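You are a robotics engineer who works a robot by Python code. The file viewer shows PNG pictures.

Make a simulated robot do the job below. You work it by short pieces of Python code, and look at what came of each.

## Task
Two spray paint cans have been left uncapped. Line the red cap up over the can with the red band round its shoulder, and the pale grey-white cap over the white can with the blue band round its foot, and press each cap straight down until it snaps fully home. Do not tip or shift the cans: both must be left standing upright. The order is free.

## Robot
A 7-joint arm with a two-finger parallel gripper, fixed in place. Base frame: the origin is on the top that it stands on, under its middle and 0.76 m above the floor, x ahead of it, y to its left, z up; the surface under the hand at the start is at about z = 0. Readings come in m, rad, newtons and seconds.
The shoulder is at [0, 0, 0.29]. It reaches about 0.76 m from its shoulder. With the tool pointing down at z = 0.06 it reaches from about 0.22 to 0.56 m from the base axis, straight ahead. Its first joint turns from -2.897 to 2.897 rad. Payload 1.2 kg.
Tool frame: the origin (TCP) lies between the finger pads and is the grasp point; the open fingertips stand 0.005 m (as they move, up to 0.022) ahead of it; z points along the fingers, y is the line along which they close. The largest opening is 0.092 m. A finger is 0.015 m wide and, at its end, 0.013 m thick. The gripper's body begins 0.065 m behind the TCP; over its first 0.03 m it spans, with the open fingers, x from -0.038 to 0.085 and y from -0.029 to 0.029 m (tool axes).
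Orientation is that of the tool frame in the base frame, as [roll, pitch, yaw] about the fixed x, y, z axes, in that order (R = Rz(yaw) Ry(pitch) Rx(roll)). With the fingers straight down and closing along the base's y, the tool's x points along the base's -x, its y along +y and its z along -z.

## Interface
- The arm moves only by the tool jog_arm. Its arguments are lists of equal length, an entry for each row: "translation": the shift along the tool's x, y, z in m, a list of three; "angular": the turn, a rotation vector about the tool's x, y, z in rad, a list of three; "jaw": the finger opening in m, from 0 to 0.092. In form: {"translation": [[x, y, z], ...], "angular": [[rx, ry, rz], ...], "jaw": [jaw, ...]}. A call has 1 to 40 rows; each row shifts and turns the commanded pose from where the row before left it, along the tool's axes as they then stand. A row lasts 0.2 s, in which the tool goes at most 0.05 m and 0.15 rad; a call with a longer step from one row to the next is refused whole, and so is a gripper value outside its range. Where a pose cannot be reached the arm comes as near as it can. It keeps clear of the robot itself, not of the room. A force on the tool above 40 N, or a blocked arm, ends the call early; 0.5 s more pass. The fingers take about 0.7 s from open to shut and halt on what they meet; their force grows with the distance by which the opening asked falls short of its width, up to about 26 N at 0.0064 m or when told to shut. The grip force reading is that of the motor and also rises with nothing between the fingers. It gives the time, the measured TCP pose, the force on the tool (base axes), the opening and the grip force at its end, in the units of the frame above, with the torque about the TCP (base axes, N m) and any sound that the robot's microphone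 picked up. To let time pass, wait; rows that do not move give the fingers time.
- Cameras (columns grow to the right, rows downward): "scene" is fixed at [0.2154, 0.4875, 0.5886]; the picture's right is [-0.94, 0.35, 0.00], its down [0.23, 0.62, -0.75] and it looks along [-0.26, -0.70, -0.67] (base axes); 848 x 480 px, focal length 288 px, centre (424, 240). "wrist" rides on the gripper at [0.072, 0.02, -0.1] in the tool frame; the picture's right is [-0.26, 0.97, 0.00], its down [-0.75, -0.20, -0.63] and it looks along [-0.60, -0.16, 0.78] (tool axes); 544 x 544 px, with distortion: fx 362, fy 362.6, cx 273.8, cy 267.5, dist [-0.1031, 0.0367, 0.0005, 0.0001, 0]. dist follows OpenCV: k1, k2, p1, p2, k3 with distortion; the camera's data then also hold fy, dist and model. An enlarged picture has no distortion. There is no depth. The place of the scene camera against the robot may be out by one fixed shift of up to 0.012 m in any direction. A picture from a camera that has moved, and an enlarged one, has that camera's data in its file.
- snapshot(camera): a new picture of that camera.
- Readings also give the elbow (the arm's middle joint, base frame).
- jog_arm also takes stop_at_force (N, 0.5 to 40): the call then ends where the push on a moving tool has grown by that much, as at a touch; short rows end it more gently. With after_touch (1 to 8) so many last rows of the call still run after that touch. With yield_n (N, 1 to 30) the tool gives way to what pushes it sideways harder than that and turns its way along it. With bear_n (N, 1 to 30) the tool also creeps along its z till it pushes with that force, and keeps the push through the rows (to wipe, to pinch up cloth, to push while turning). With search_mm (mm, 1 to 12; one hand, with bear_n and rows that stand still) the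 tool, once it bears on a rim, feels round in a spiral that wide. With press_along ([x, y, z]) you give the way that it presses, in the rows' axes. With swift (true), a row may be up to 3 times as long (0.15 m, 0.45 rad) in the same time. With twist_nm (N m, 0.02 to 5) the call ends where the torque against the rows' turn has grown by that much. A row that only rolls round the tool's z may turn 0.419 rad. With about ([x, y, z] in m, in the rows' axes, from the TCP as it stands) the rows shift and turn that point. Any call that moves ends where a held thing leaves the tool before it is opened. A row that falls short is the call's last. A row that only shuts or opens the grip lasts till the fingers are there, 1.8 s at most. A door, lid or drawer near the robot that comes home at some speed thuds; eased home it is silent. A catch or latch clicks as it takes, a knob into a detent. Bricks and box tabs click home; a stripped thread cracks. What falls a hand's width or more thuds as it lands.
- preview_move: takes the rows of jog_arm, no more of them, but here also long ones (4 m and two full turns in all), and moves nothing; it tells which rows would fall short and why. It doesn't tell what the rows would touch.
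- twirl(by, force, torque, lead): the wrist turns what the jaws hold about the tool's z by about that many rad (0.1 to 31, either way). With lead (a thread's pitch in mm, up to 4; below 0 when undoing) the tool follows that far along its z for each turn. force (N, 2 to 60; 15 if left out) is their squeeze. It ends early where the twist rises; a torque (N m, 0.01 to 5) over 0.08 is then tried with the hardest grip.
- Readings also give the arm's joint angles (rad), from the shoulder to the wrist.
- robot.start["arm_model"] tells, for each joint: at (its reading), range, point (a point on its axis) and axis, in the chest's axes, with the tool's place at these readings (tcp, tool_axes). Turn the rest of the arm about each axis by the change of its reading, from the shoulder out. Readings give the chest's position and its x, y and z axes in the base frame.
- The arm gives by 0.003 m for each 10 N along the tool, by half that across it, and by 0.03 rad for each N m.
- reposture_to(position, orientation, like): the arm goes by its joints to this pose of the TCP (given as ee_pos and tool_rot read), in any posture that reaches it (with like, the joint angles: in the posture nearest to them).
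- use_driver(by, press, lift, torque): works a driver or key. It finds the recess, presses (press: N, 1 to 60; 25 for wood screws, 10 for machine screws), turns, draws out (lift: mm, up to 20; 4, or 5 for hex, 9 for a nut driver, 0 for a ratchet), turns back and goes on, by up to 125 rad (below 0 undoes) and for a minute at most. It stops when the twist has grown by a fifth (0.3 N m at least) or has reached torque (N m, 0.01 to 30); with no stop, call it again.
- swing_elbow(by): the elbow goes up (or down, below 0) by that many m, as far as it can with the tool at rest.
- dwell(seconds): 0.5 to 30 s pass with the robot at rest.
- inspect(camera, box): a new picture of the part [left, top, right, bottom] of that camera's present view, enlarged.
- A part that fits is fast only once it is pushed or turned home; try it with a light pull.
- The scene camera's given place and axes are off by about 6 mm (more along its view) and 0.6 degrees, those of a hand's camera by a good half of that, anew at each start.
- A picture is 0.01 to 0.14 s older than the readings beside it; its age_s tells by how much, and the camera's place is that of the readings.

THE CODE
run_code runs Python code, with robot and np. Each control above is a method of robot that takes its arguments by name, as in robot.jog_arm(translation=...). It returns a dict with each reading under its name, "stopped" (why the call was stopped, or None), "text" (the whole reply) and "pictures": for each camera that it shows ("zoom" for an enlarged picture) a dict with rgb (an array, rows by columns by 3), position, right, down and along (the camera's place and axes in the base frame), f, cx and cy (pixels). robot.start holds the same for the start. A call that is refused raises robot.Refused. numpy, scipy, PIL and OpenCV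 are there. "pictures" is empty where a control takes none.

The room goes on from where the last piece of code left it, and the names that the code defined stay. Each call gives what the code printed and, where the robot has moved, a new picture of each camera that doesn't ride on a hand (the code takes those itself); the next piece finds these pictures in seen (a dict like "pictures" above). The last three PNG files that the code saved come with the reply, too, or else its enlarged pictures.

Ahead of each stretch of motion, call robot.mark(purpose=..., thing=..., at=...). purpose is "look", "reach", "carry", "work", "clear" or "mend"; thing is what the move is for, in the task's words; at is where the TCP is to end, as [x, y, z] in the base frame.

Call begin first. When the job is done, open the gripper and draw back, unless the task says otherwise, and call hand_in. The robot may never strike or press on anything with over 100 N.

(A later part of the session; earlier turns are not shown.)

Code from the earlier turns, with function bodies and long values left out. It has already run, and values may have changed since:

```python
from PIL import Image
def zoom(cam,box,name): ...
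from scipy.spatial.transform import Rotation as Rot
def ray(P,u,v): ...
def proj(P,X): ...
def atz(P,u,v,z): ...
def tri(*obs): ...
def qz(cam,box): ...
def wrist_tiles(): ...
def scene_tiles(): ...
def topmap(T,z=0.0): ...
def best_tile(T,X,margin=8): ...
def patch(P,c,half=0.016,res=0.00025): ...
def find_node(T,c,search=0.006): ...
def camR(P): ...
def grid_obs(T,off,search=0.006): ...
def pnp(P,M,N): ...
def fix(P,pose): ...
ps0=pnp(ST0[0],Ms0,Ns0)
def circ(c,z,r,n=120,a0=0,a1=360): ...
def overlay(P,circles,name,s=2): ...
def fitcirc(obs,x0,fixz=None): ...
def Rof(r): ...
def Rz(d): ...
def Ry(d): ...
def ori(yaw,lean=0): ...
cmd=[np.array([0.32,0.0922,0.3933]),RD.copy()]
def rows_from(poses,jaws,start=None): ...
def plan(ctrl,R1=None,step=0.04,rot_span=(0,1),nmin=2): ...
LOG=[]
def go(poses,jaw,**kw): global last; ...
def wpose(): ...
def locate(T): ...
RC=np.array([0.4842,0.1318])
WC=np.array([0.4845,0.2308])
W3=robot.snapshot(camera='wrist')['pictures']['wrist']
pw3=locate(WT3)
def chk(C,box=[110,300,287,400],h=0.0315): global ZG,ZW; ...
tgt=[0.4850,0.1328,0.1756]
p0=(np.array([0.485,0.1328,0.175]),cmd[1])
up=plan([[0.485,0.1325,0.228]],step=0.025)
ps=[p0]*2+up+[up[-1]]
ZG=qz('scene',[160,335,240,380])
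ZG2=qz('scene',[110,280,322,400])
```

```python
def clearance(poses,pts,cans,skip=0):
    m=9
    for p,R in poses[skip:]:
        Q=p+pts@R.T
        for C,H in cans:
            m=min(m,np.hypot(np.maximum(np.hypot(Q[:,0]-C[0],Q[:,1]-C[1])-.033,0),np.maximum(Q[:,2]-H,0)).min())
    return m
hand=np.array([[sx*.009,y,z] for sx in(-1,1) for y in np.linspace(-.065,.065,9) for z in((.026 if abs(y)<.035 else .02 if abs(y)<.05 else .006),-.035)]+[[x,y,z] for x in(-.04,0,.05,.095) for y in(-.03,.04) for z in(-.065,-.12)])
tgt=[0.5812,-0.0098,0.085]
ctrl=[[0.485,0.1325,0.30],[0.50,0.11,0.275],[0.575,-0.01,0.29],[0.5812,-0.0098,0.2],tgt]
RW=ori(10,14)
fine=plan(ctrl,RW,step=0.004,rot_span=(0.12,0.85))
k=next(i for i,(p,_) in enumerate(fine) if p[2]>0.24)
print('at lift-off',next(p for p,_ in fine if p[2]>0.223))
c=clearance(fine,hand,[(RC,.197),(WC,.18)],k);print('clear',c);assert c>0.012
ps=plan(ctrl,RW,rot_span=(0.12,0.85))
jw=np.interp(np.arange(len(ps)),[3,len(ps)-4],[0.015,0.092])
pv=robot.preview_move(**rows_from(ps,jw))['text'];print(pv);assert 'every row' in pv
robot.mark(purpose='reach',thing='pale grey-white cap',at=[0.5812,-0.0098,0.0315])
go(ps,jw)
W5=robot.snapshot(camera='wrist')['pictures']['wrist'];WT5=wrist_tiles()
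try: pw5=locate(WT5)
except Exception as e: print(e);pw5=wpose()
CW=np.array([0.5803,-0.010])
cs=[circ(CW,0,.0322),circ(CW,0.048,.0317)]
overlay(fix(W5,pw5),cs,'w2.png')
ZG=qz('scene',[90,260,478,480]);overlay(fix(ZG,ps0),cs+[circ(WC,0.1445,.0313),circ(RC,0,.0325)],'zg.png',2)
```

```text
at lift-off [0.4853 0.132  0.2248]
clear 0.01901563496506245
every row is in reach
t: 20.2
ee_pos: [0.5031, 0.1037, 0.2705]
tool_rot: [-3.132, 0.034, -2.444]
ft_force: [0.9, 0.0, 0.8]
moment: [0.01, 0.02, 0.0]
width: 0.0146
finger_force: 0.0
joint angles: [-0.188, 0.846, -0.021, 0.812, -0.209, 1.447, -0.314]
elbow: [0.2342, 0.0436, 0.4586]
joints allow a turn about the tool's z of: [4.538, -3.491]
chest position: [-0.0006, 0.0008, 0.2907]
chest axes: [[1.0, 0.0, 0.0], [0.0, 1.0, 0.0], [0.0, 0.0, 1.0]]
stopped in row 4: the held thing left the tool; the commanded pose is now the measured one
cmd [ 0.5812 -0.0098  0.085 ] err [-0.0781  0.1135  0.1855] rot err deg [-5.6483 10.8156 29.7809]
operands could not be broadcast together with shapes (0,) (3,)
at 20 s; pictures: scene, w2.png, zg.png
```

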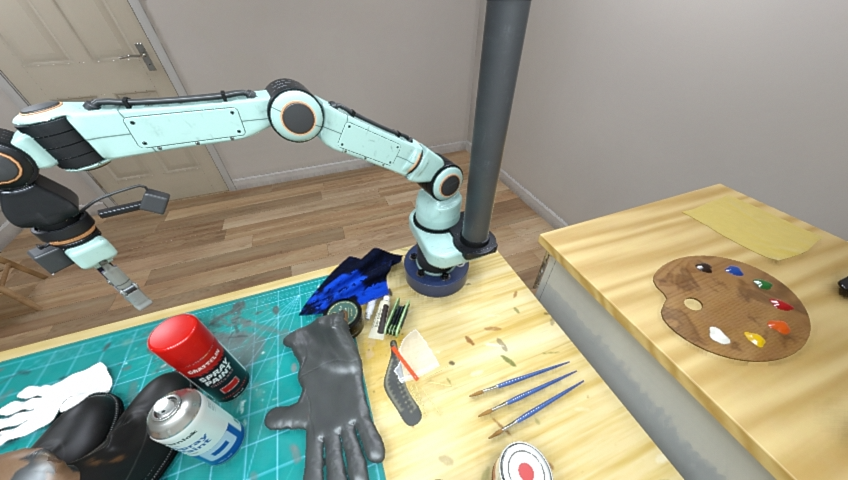

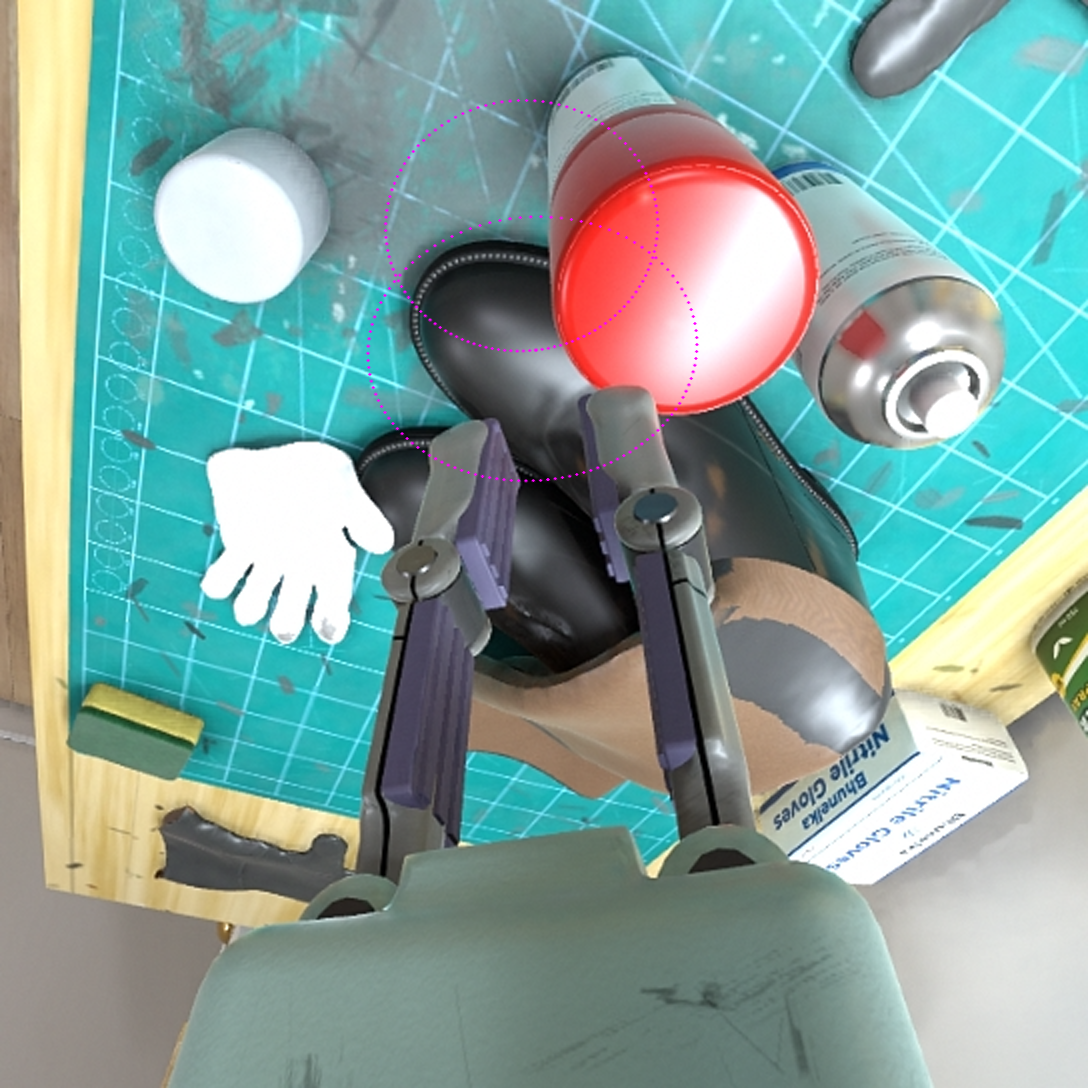

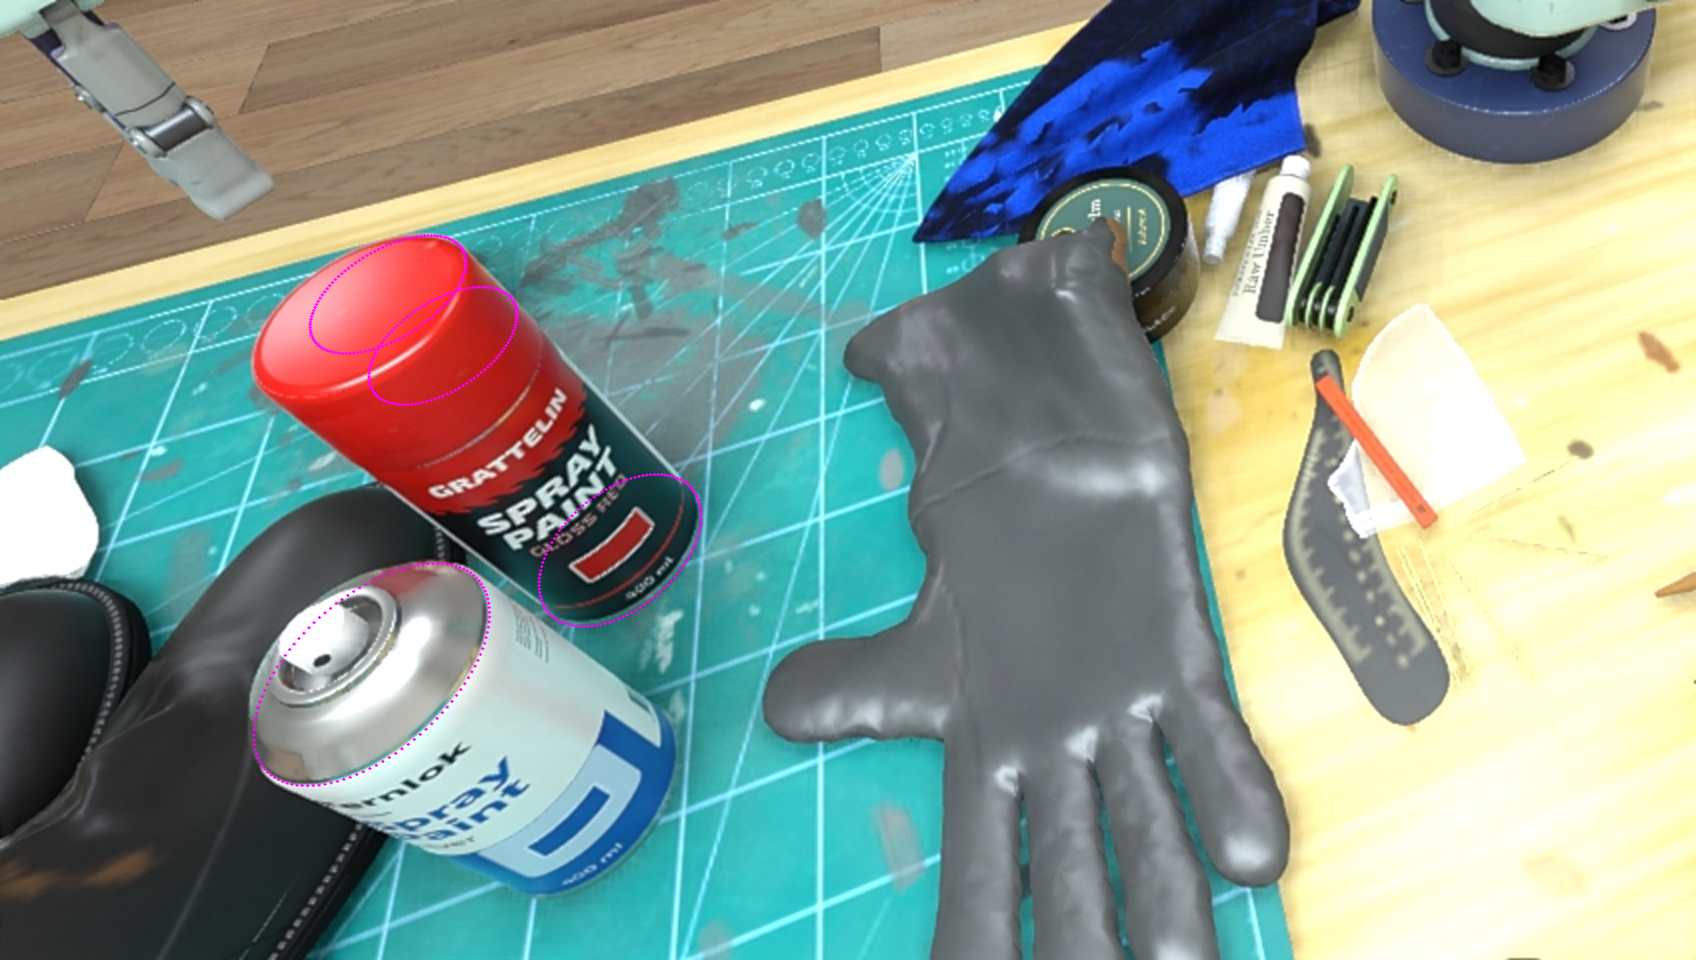

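```python
cmd[:]=[np.array(last['ee_pos']),Rof(last)]
pw5=locate(WT5)
overlay(fix(W5,pw5),cs+[circ(WC,0.1445,.0313),circ(WC,0.1645,.0166)],'w1.png')
def go(poses,jaw,**kw):
    global last
    r=robot.jog_arm(**rows_from(poses,jaw),**kw)
    cmd[0],cmd[1]=poses[-1][0].copy(),poses[-1][1].copy()
    if r['stopped']: cmd[:]=[np.array(r['ee_pos']),Rof(r)]
    print(r['text']);print('cmd',cmd[0],'err',np.array(r['ee_pos'])-cmd[0],'rot err deg',np.degrees(Rot.from_matrix(Rof(r)@cmd[1].T).as_rotvec()))
    last=r;LOG.append(r);return r
ctrl=[[0.565,0.005,0.28],[0.5812,-0.0098,0.2],tgt]
fine=plan(ctrl,RW,step=0.004,rot_span=(0,0.7))
c=clearance(fine,hand,[(RC,.197),(WC,.18)]);print('clear',c);assert c>0.012
ps=plan(ctrl,RW,rot_span=(0,0.7))
jw=np.interp(np.arange(len(ps)),[-1,len(ps)-4],[0.015,0.092])
pv=robot.preview_move(**rows_from(ps,jw))['text'];print(pv);assert 'every row' in pv
robot.mark(purpose='reach',thing='pale grey-white cap',at=[0.5812,-0.0098,0.0315])
go(ps,jw)
W6=robot.snapshot(camera='wrist')['pictures']['wrist'];WT6=wrist_tiles()
try: pw6=locate(WT6)
except Exception as e: print(e);pw6=wpose()
overlay(fix(W6,pw6),cs,'w2.png')
```

```text
n 21 inl 21 med 0.054 dp [ 0.0009 -0.0001 -0.0003] drot deg [0.0904 0.039  0.0514]
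tcp in mat [0.5029 0.1036 0.2687] cmd-tcp [0.0002 0.0001 0.0018]
clear 0.04660192364155612
every row is in reach
t: 22.7
ee_pos: [0.5804, -0.0097, 0.083]
tool_rot: [3.14, 0.245, -2.967]
ft_force: [-0.1, -0.9, -0.4]
moment: [0.01, -0.01, 0.01]
width: 0.0917
finger_force: 0.1
joint angles: [0.045, 1.19, 0.01, 0.857, -0.063, 0.855, -0.164]
elbow: [0.2803, -0.0129, 0.3722]
joints allow a turn about the tool's z of: [4.189, -3.84]
chest position: [-0.0006, 0.0008, 0.2907]
chest axes: [[1.0, 0.0, 0.0], [0.0, 1.0, 0.0], [0.0, 0.0, 1.0]]
cmd [ 0.5812 -0.0098  0.085 ] err [-0.0008  0.0001 -0.002 ] rot err deg [ 0.0937 -0.0215  0.0255]
n 1 inl 1 med 0.0 dp [-0.0015 -0.0007 -0.0018] drot deg [-0.0125  0.0297 -0.0018]
tcp in mat [ 0.5787 -0.0107  0.0817] cmd-tcp [0.0025 0.0009 0.0033]
at 23 s; pictures: scene, w1.png, w2.png
```

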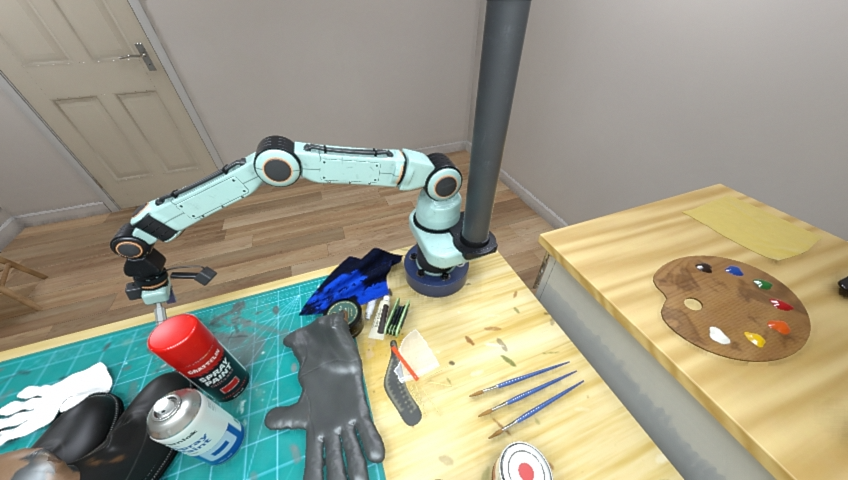

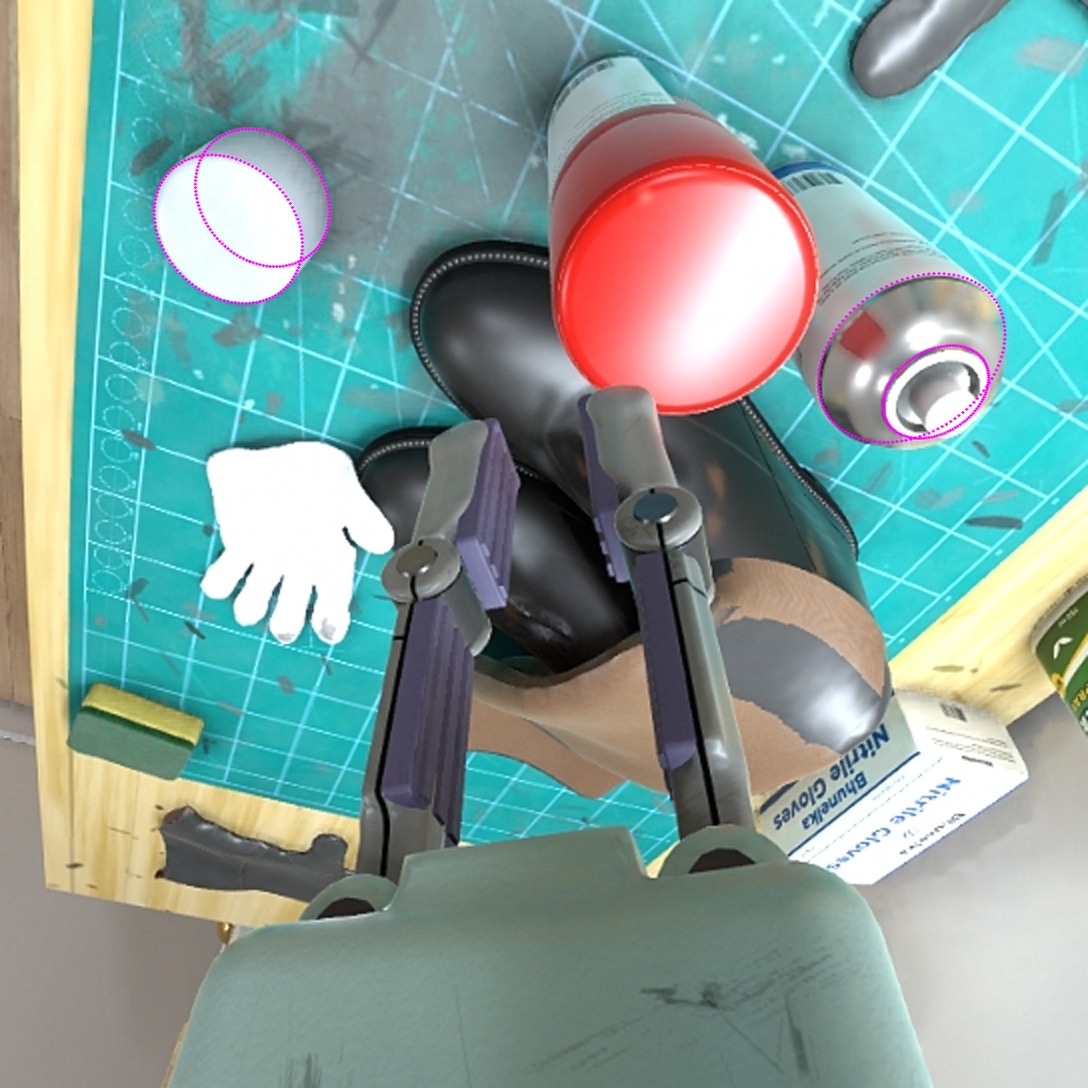

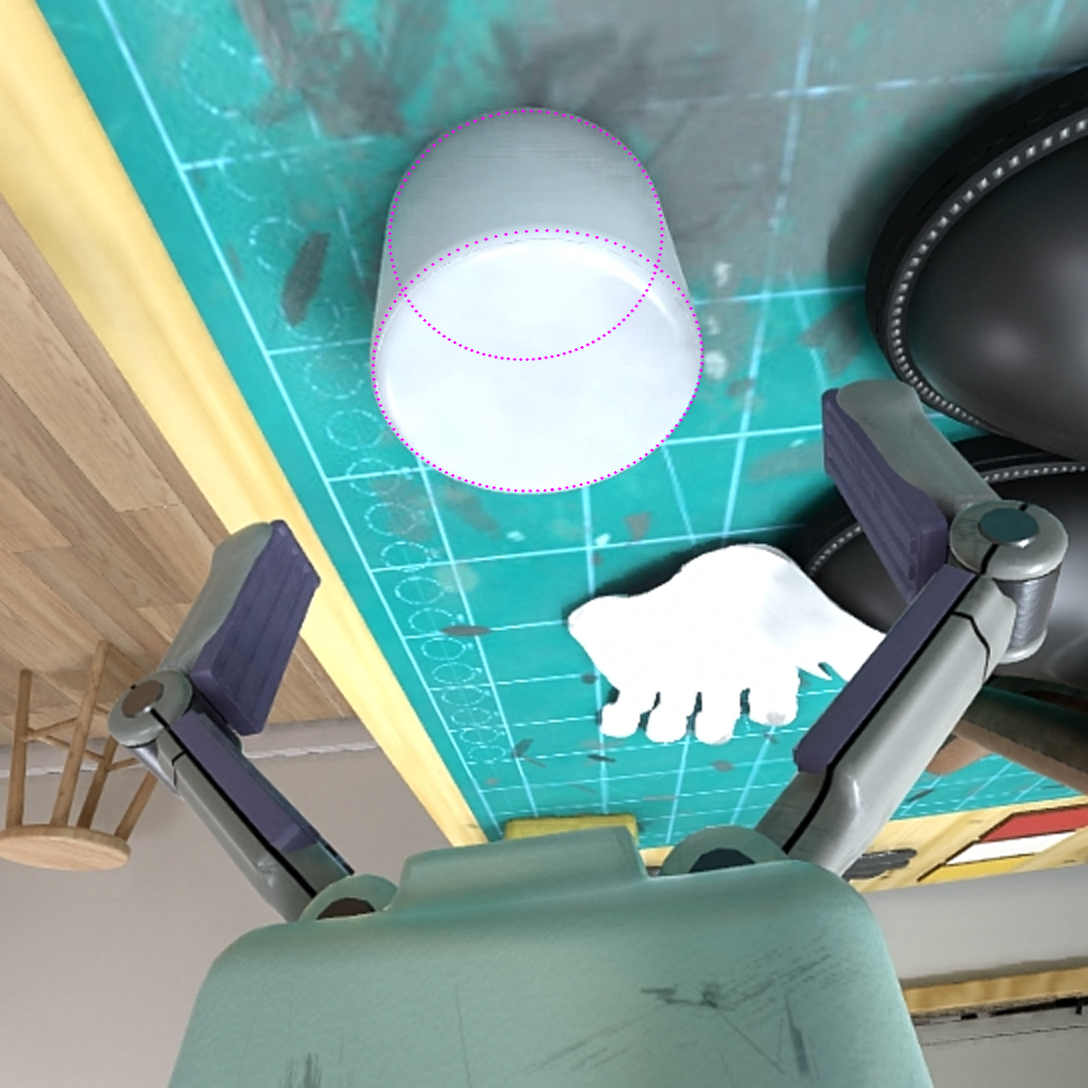

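```python
tgt=[0.5822,-0.0093,0.0335]
robot.mark(purpose='reach',thing='pale grey-white cap',at=tgt)
ps=plan([tgt],step=0.025)
go(ps+[ps[-1]]*2,list(np.linspace(0.088,0.078,len(ps)))+[0.05,0.05])
W7=robot.snapshot(camera='wrist')['pictures']['wrist'];WT7=wrist_tiles()
try: pw7=locate(WT7)
except Exception as e: print(e);pw7=wpose()
overlay(fix(W7,pw7),cs,'w2.png')
ZG=qz('scene',[90,260,478,480]);overlay(fix(ZG,ps0),[circ(WC,0.1445,.0313),circ(RC,0,.0325)],'zg.png',2)
print('boot top',tri((fix(W3,pw3),583/2,770/2),(fix(W5,pw5),700/2,655/2)),tri((fix(W3,pw3),700/2,673/2),(fix(W5,pw5),780/2,558/2)))
```

```text
t: 24.3
ee_pos: [0.5808, -0.0072, 0.0312]
tool_rot: [3.14, 0.243, -2.967]
ft_force: [0.2, -0.2, 0.2]
mean force: [0.07, 0.55, 0.92]
moment: [0.03, 0.0, -0.02]
width: 0.0647
finger_force: 25.8
joint angles: [0.04, 1.316, 0.01, 0.791, -0.059, 0.796, -0.166]
elbow: [0.2891, -0.0113, 0.3356]
joints allow a turn about the tool's z of: [4.189, -3.665]
chest position: [-0.0006, 0.0008, 0.2907]
chest axes: [[1.0, 0.0, 0.0], [0.0, 1.0, 0.0], [0.0, 0.0, 1.0]]
cmd [ 0.5822 -0.0093  0.0335] err [-0.0014  0.0021 -0.0023] rot err deg [0.0738 0.0913 0.0254]
operands could not be broadcast together with shapes (0,) (3,) 
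boot top (array([0.6153, 0.2219, 0.1701]), [0.0025, 0.0025]) (array([0.5864, 0.2576, 0.1278]), [0.0014, 0.0014])
at 24 s; pictures: scene, w2.png, zg.png
```

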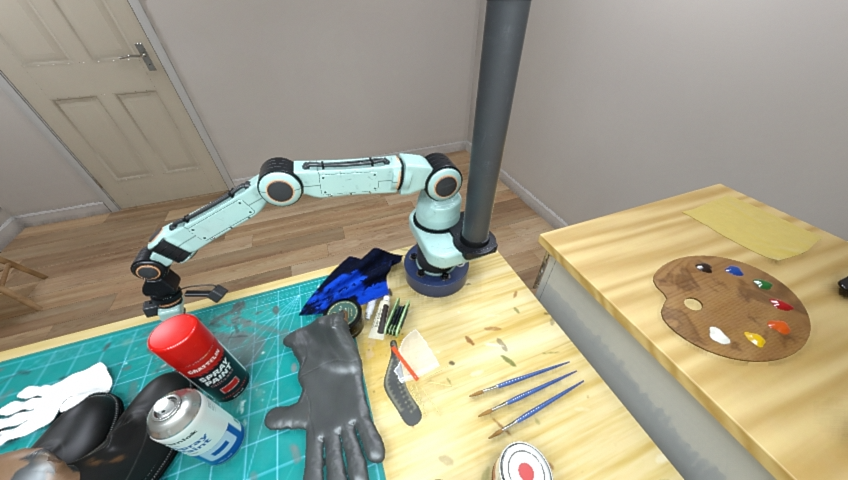

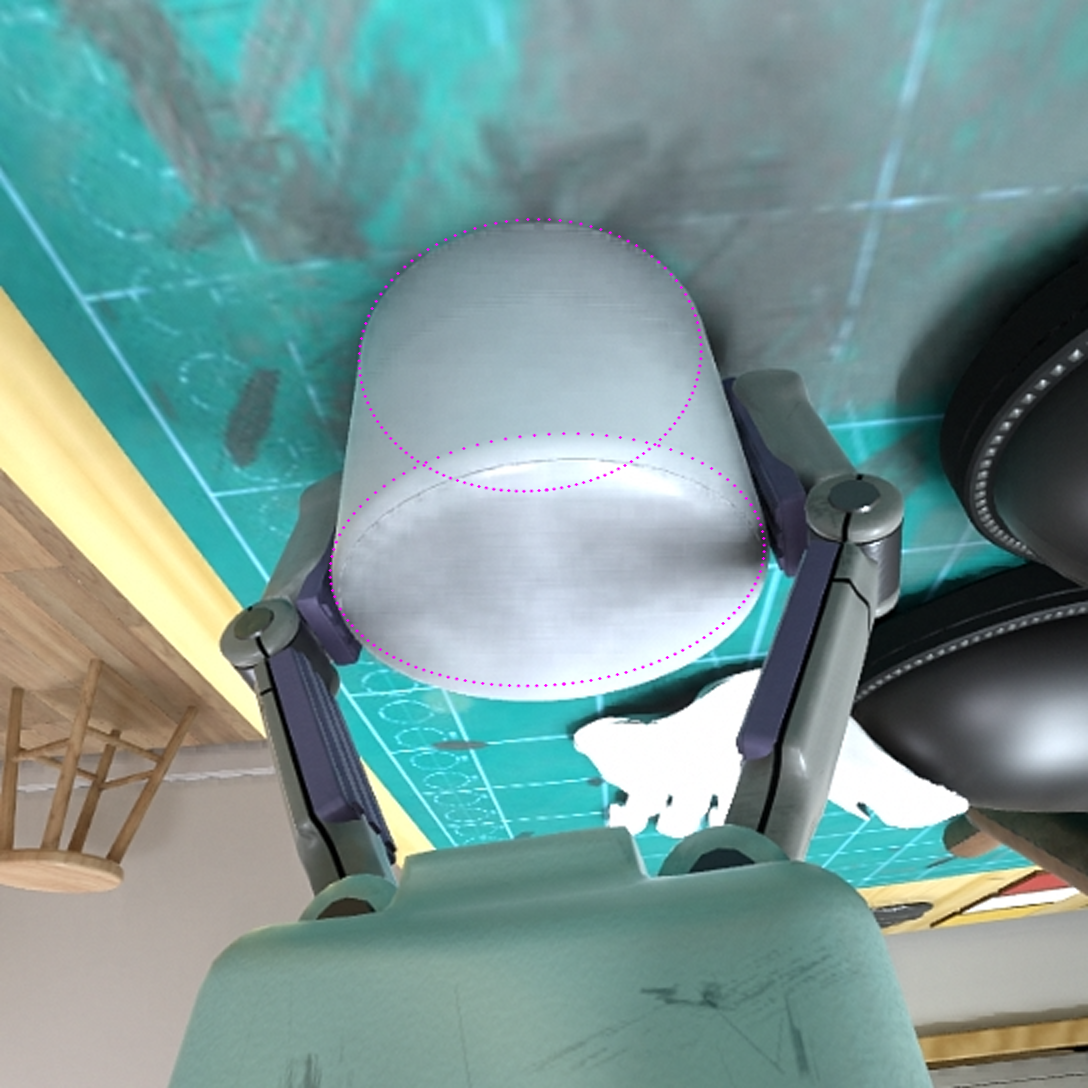

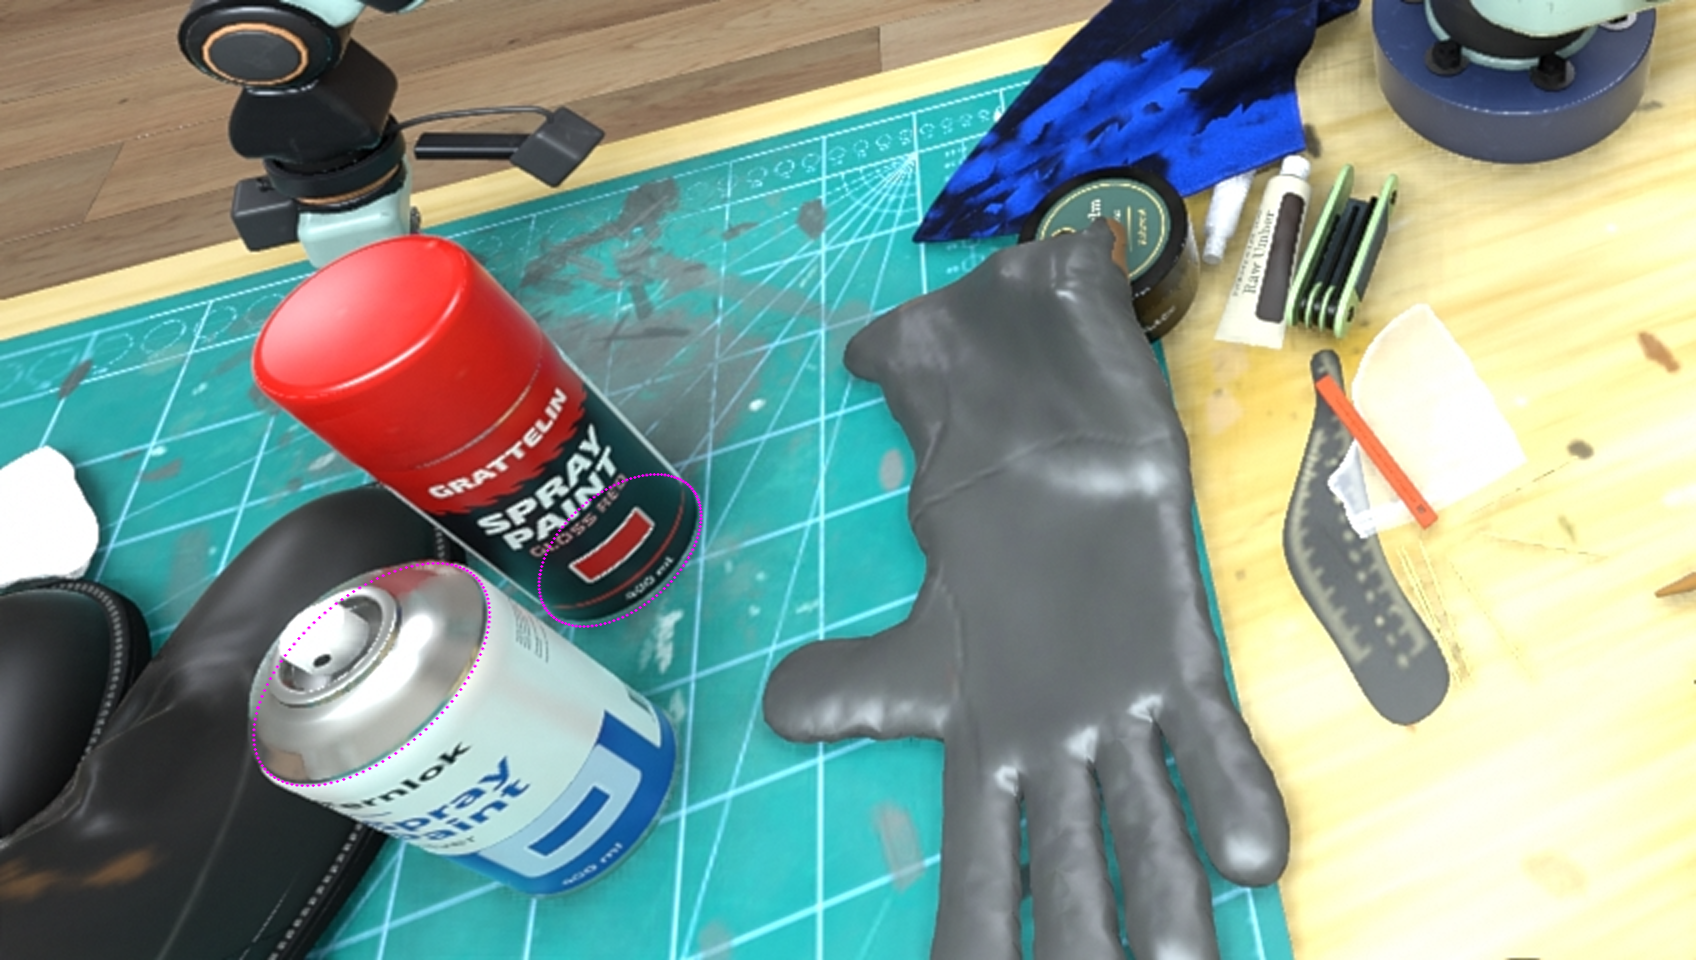

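```python
WC=np.array([0.4848,0.2308])
tgt=[0.4865,0.2313,0.228]
ctrl=[[0.5822,-0.0093,0.24],[0.555,0.02,0.30],[0.4865,0.215,0.305],tgt]
RW2=ori(42,14)
fine=plan(ctrl,RW2,step=0.004,rot_span=(0.15,0.92))
capb=(circ((0,0),-0.0335,.034,24))@RW
c=clearance(fine,np.r_[hand,capb],[(RC,.197),(WC,.178),((.61,.23),.19),((.58,.11),.08)]);print('clear',c,clearance(fine,np.r_[hand,capb],[(RC,.197)]));assert c>0.012
ps=plan(ctrl,RW2,rot_span=(0.15,0.92))
pv=robot.preview_move(**rows_from(ps,0.05))['text'];print(pv);assert 'every row' in pv
robot.mark(purpose='carry',thing='pale grey-white cap',at=tgt)
go(ps,0.05)
W8=robot.snapshot(camera='wrist')['pictures']['wrist'];WT8=wrist_tiles()
pw8=locate(WT8)
zb=0.228-0.0335
cs=[circ(WC,zb,.0322),circ(WC,zb+0.048,.0317),circ(WC,0.1445,.0313),circ(WC,0.1645,.0166),circ(WC,0,.0325)]
overlay(fix(W8,pw8),cs,'w2.png')
ZG=qz('scene',[50,345,289,480])
overlay(fix(ZG,ps0),cs,'zg.png',2)
```

```text
clear 0.016500000000000015 0.028521045375663287
every row is in reach
t: 28.0
ee_pos: [0.4871, 0.2324, 0.2274]
tool_rot: [3.138, 0.247, -2.41]
ft_force: [1.0, 1.0, 0.4]
moment: [0.01, 0.0, -0.04]
width: 0.0647
finger_force: 25.4
joint angles: [-0.386, 0.794, 0.037, 1.091, -0.103, 1.021, -0.229]
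elbow: [0.2092, 0.0844, 0.4723]
joints allow a turn about the tool's z of: [4.363, -3.84]
chest position: [-0.0006, 0.0008, 0.2907]
chest axes: [[1.0, 0.0, 0.0], [0.0, 1.0, 0.0], [0.0, 0.0, 1.0]]
cmd [0.4865 0.2313 0.228 ] err [ 0.0006  0.0011 -0.0006] rot err deg [ 0.2501  0.0204 -0.0328]
n 12 inl 12 med 0.036 dp [-0.0002 -0.0003  0.0002] drot deg [ 0.1805 -0.0093 -0.0609]
tcp in mat [0.4854 0.231  0.2268] cmd-tcp [0.0011 0.0003 0.0012]
at 28 s; pictures: scene, w2.png, zg.png
```

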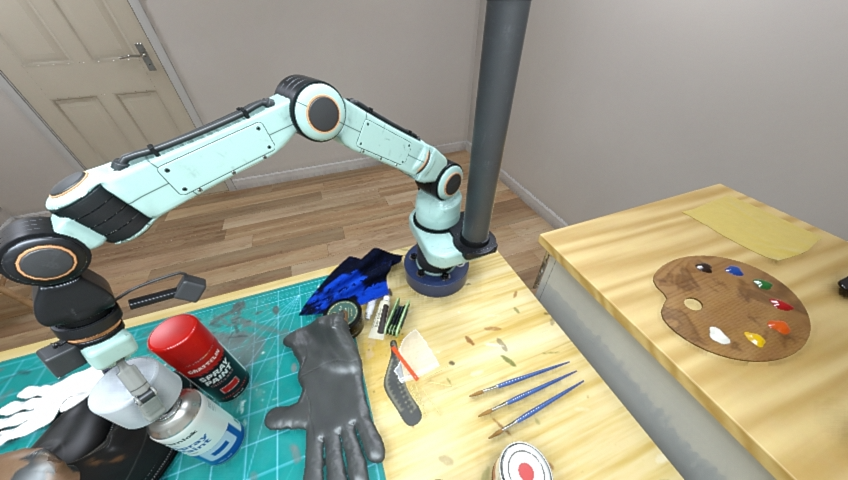

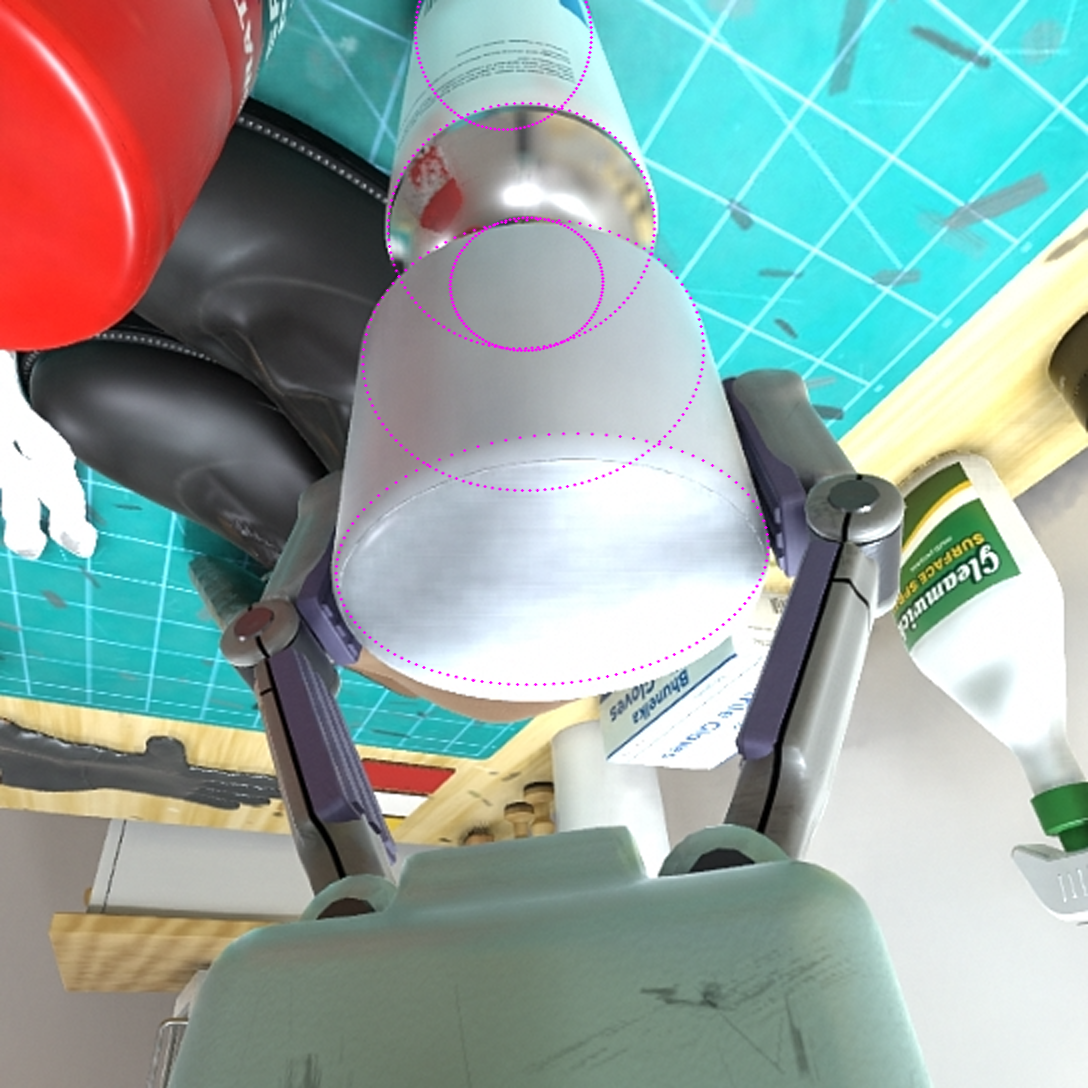

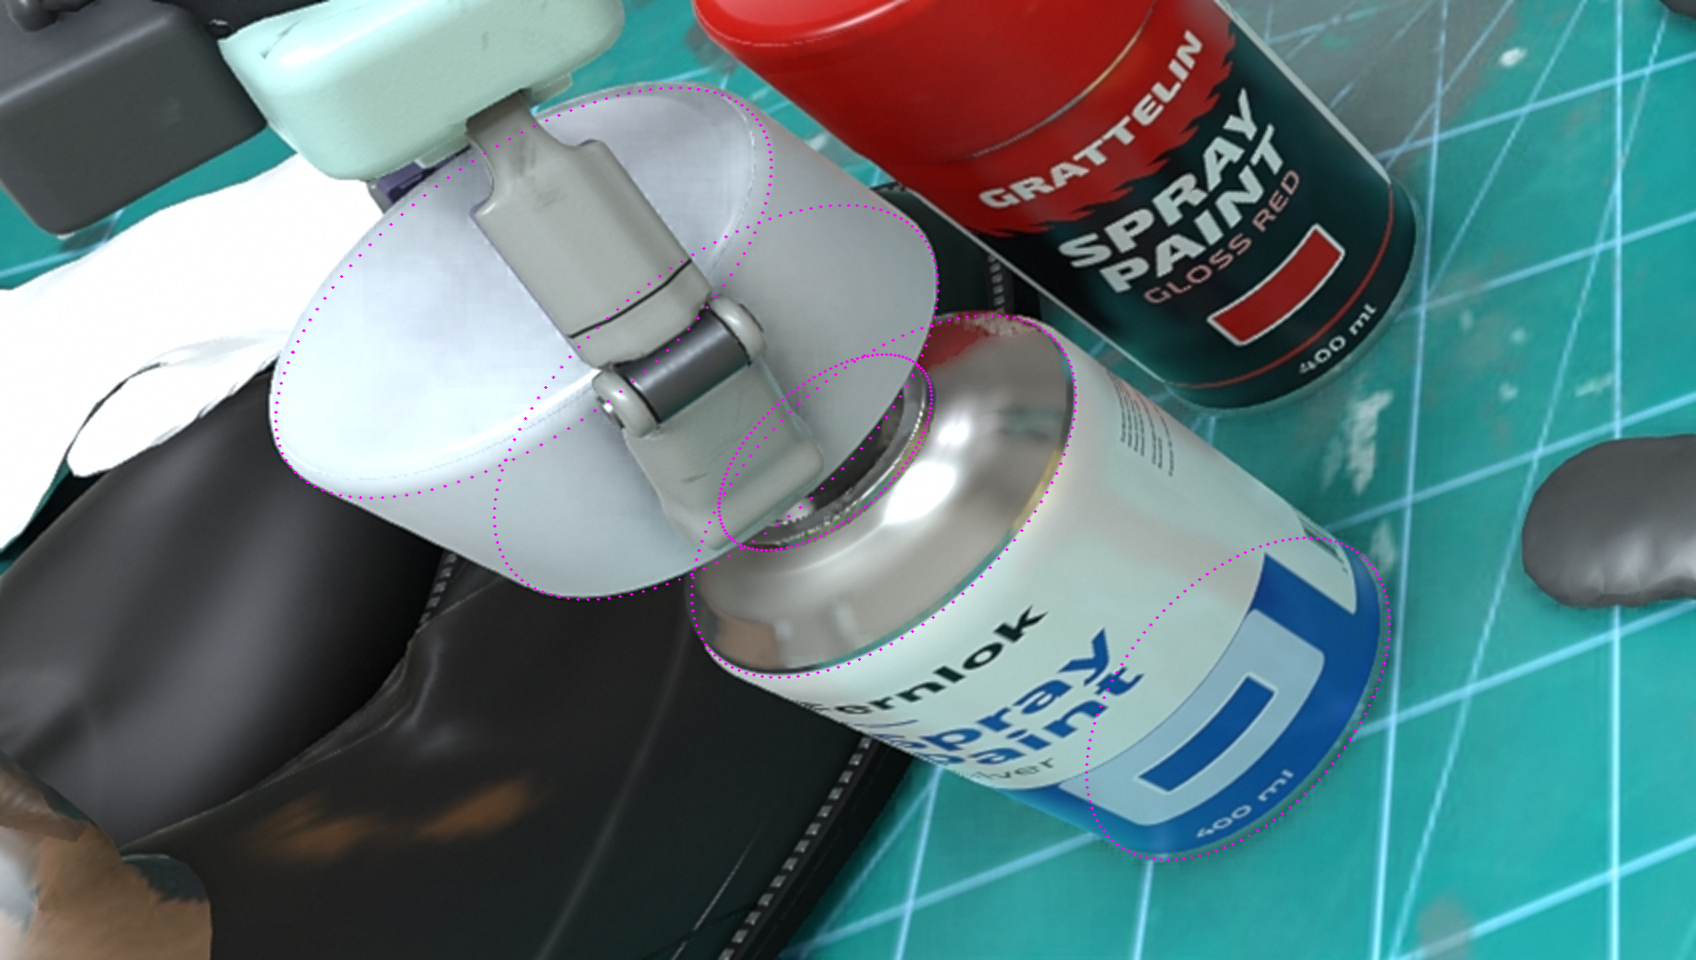

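```python
xy=[0.4862,0.2317]
zs=[0.222,0.212,0.201,0.192,0.186,0.1825,0.180,0.1778,0.1756,0.1734,0.1712,0.1695,0.169]
robot.mark(purpose='work',thing='pale grey-white cap',at=xy+[0.178])
go([(np.array(xy+[z]),cmd[1]) for z in zs],0.05)
ZW=qz('wrist',[110,20,450,360]);Image.fromarray(ZW['rgb']).resize((1088,1088),Image.LANCZOS).save('w2.png')
ZG=qz('scene',[90,370,267,470]);overlay(fix(ZG,ps0),[circ(WC,0.1465,.0322,60),circ(WC,0.1945,.0317,60),circ(WC,0,.0325)],'zg.png',2)
```

```text
t: 30.7
ee_pos: [0.4873, 0.2324, 0.1783]
tool_rot: [3.141, 0.254, -2.411]
ft_force: [-3.3, -1.5, 19.9]
moment: [-0.06, -0.04, 0.04]
width: 0.0647
finger_force: 25.8
joint angles: [-0.396, 0.848, 0.021, 1.173, -0.096, 0.876, -0.241]
elbow: [0.2213, 0.0931, 0.4596]
joints allow a turn about the tool's z of: [4.363, -3.665]
chest position: [-0.0007, 0.0008, 0.2907]
chest axes: [[1.0, 0.0, 0.0003], [0.0, 1.0, 0.0002], [-0.0003, -0.0002, 1.0]]
heard: snap
cmd [0.4862 0.2317 0.169 ] err [0.0011 0.0007 0.0093] rot err deg [ 0.3941 -0.3895 -0.1317]
at 31 s; pictures: scene, w2.png, zg.png
```

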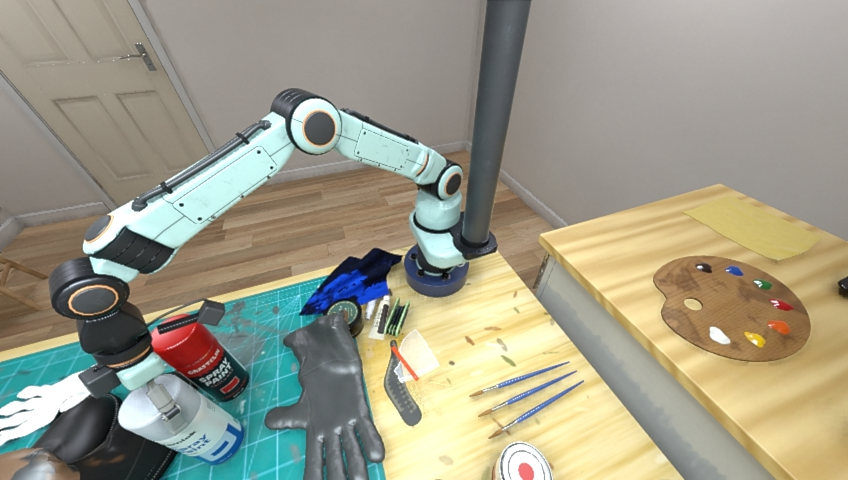

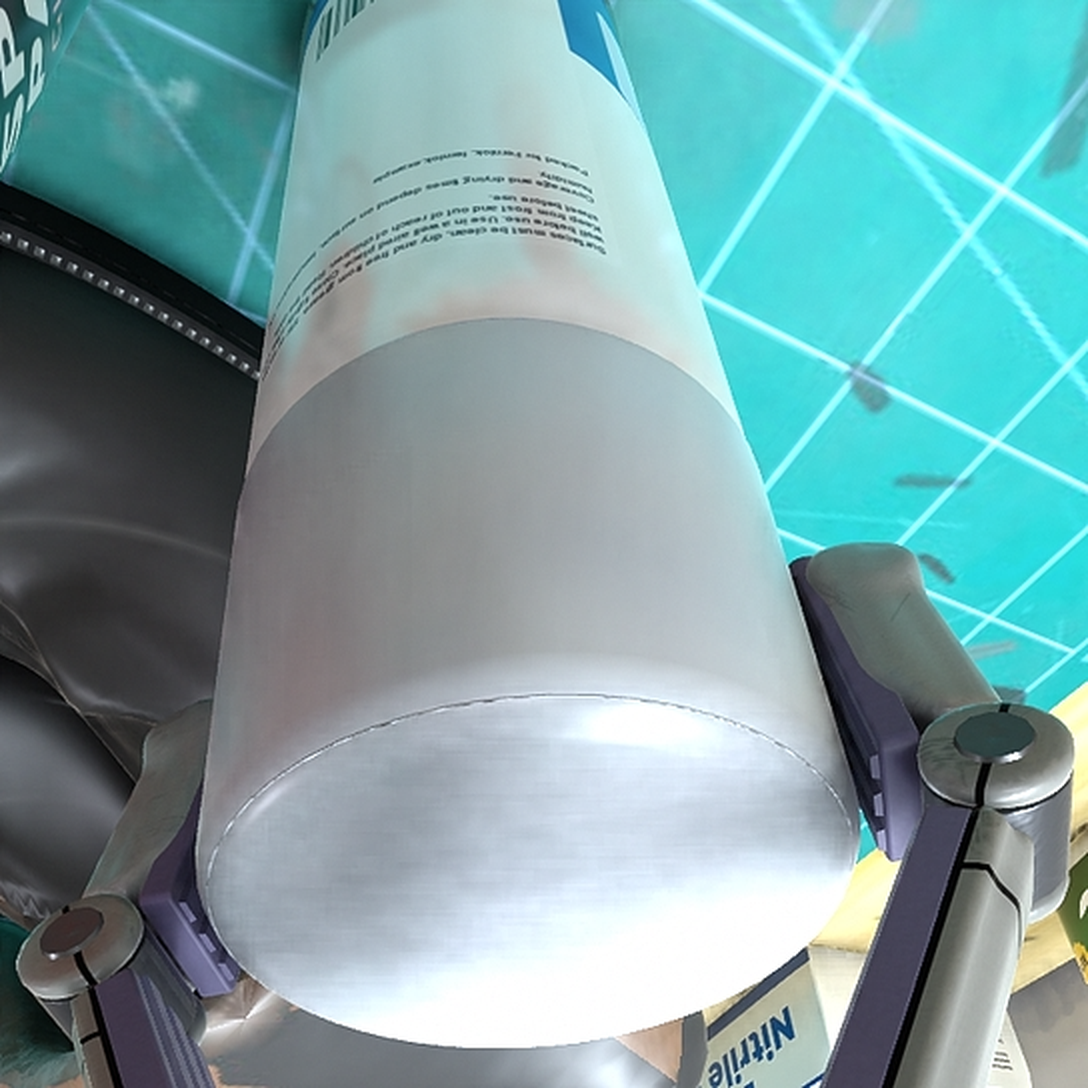

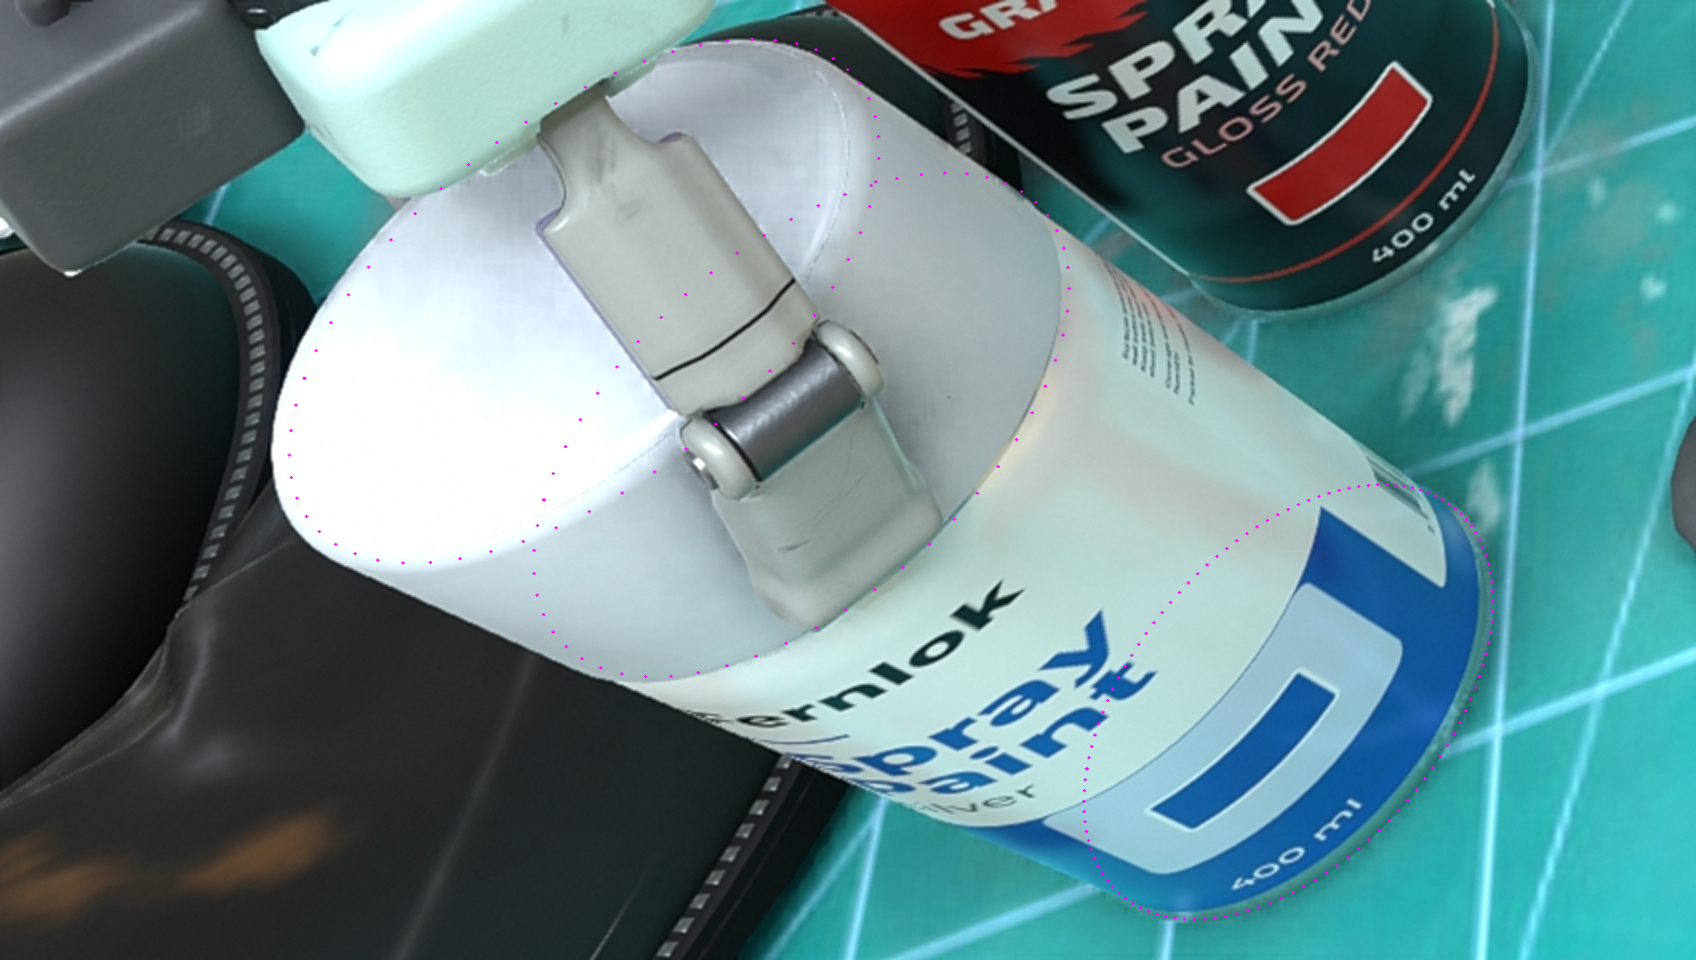

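```python
tgt=[0.4860,0.2316,0.1796]
robot.mark(purpose='work',thing='pale grey-white cap',at=tgt)
ps=plan([tgt],step=0.005)
go(ps+[ps[-1]]*3,0.05)
ZG=qz('scene',[90,370,267,470]);overlay(fix(ZG,ps0),[circ(WC,0.1465,.0322,60),circ(WC,0.1945,.0317,60),circ(WC,0,.0325)],'zg.png',2)
```

```text
t: 32.0
ee_pos: [0.4872, 0.2324, 0.1783]
tool_rot: [-3.139, 0.251, -2.412]
ft_force: [0.2, 0.1, -1.0]
mean force: [0.6, -0.04, -0.6]
moment: [-0.02, -0.2, 0.02]
width: 0.0647
finger_force: 25.8
joint angles: [-0.396, 0.85, 0.021, 1.169, -0.096, 0.883, -0.241]
elbow: [0.2213, 0.0931, 0.4596]
joints allow a turn about the tool's z of: [4.363, -3.665]
chest position: [-0.0006, 0.0008, 0.2907]
chest axes: [[1.0, 0.0, 0.0], [0.0, 1.0, 0.0], [0.0, 0.0, 1.0]]
cmd [0.486  0.2316 0.1796] err [ 0.0012  0.0008 -0.0013] rot err deg [ 0.1474 -0.3799 -0.2338]
at 32 s; pictures: scene, zg.png
```

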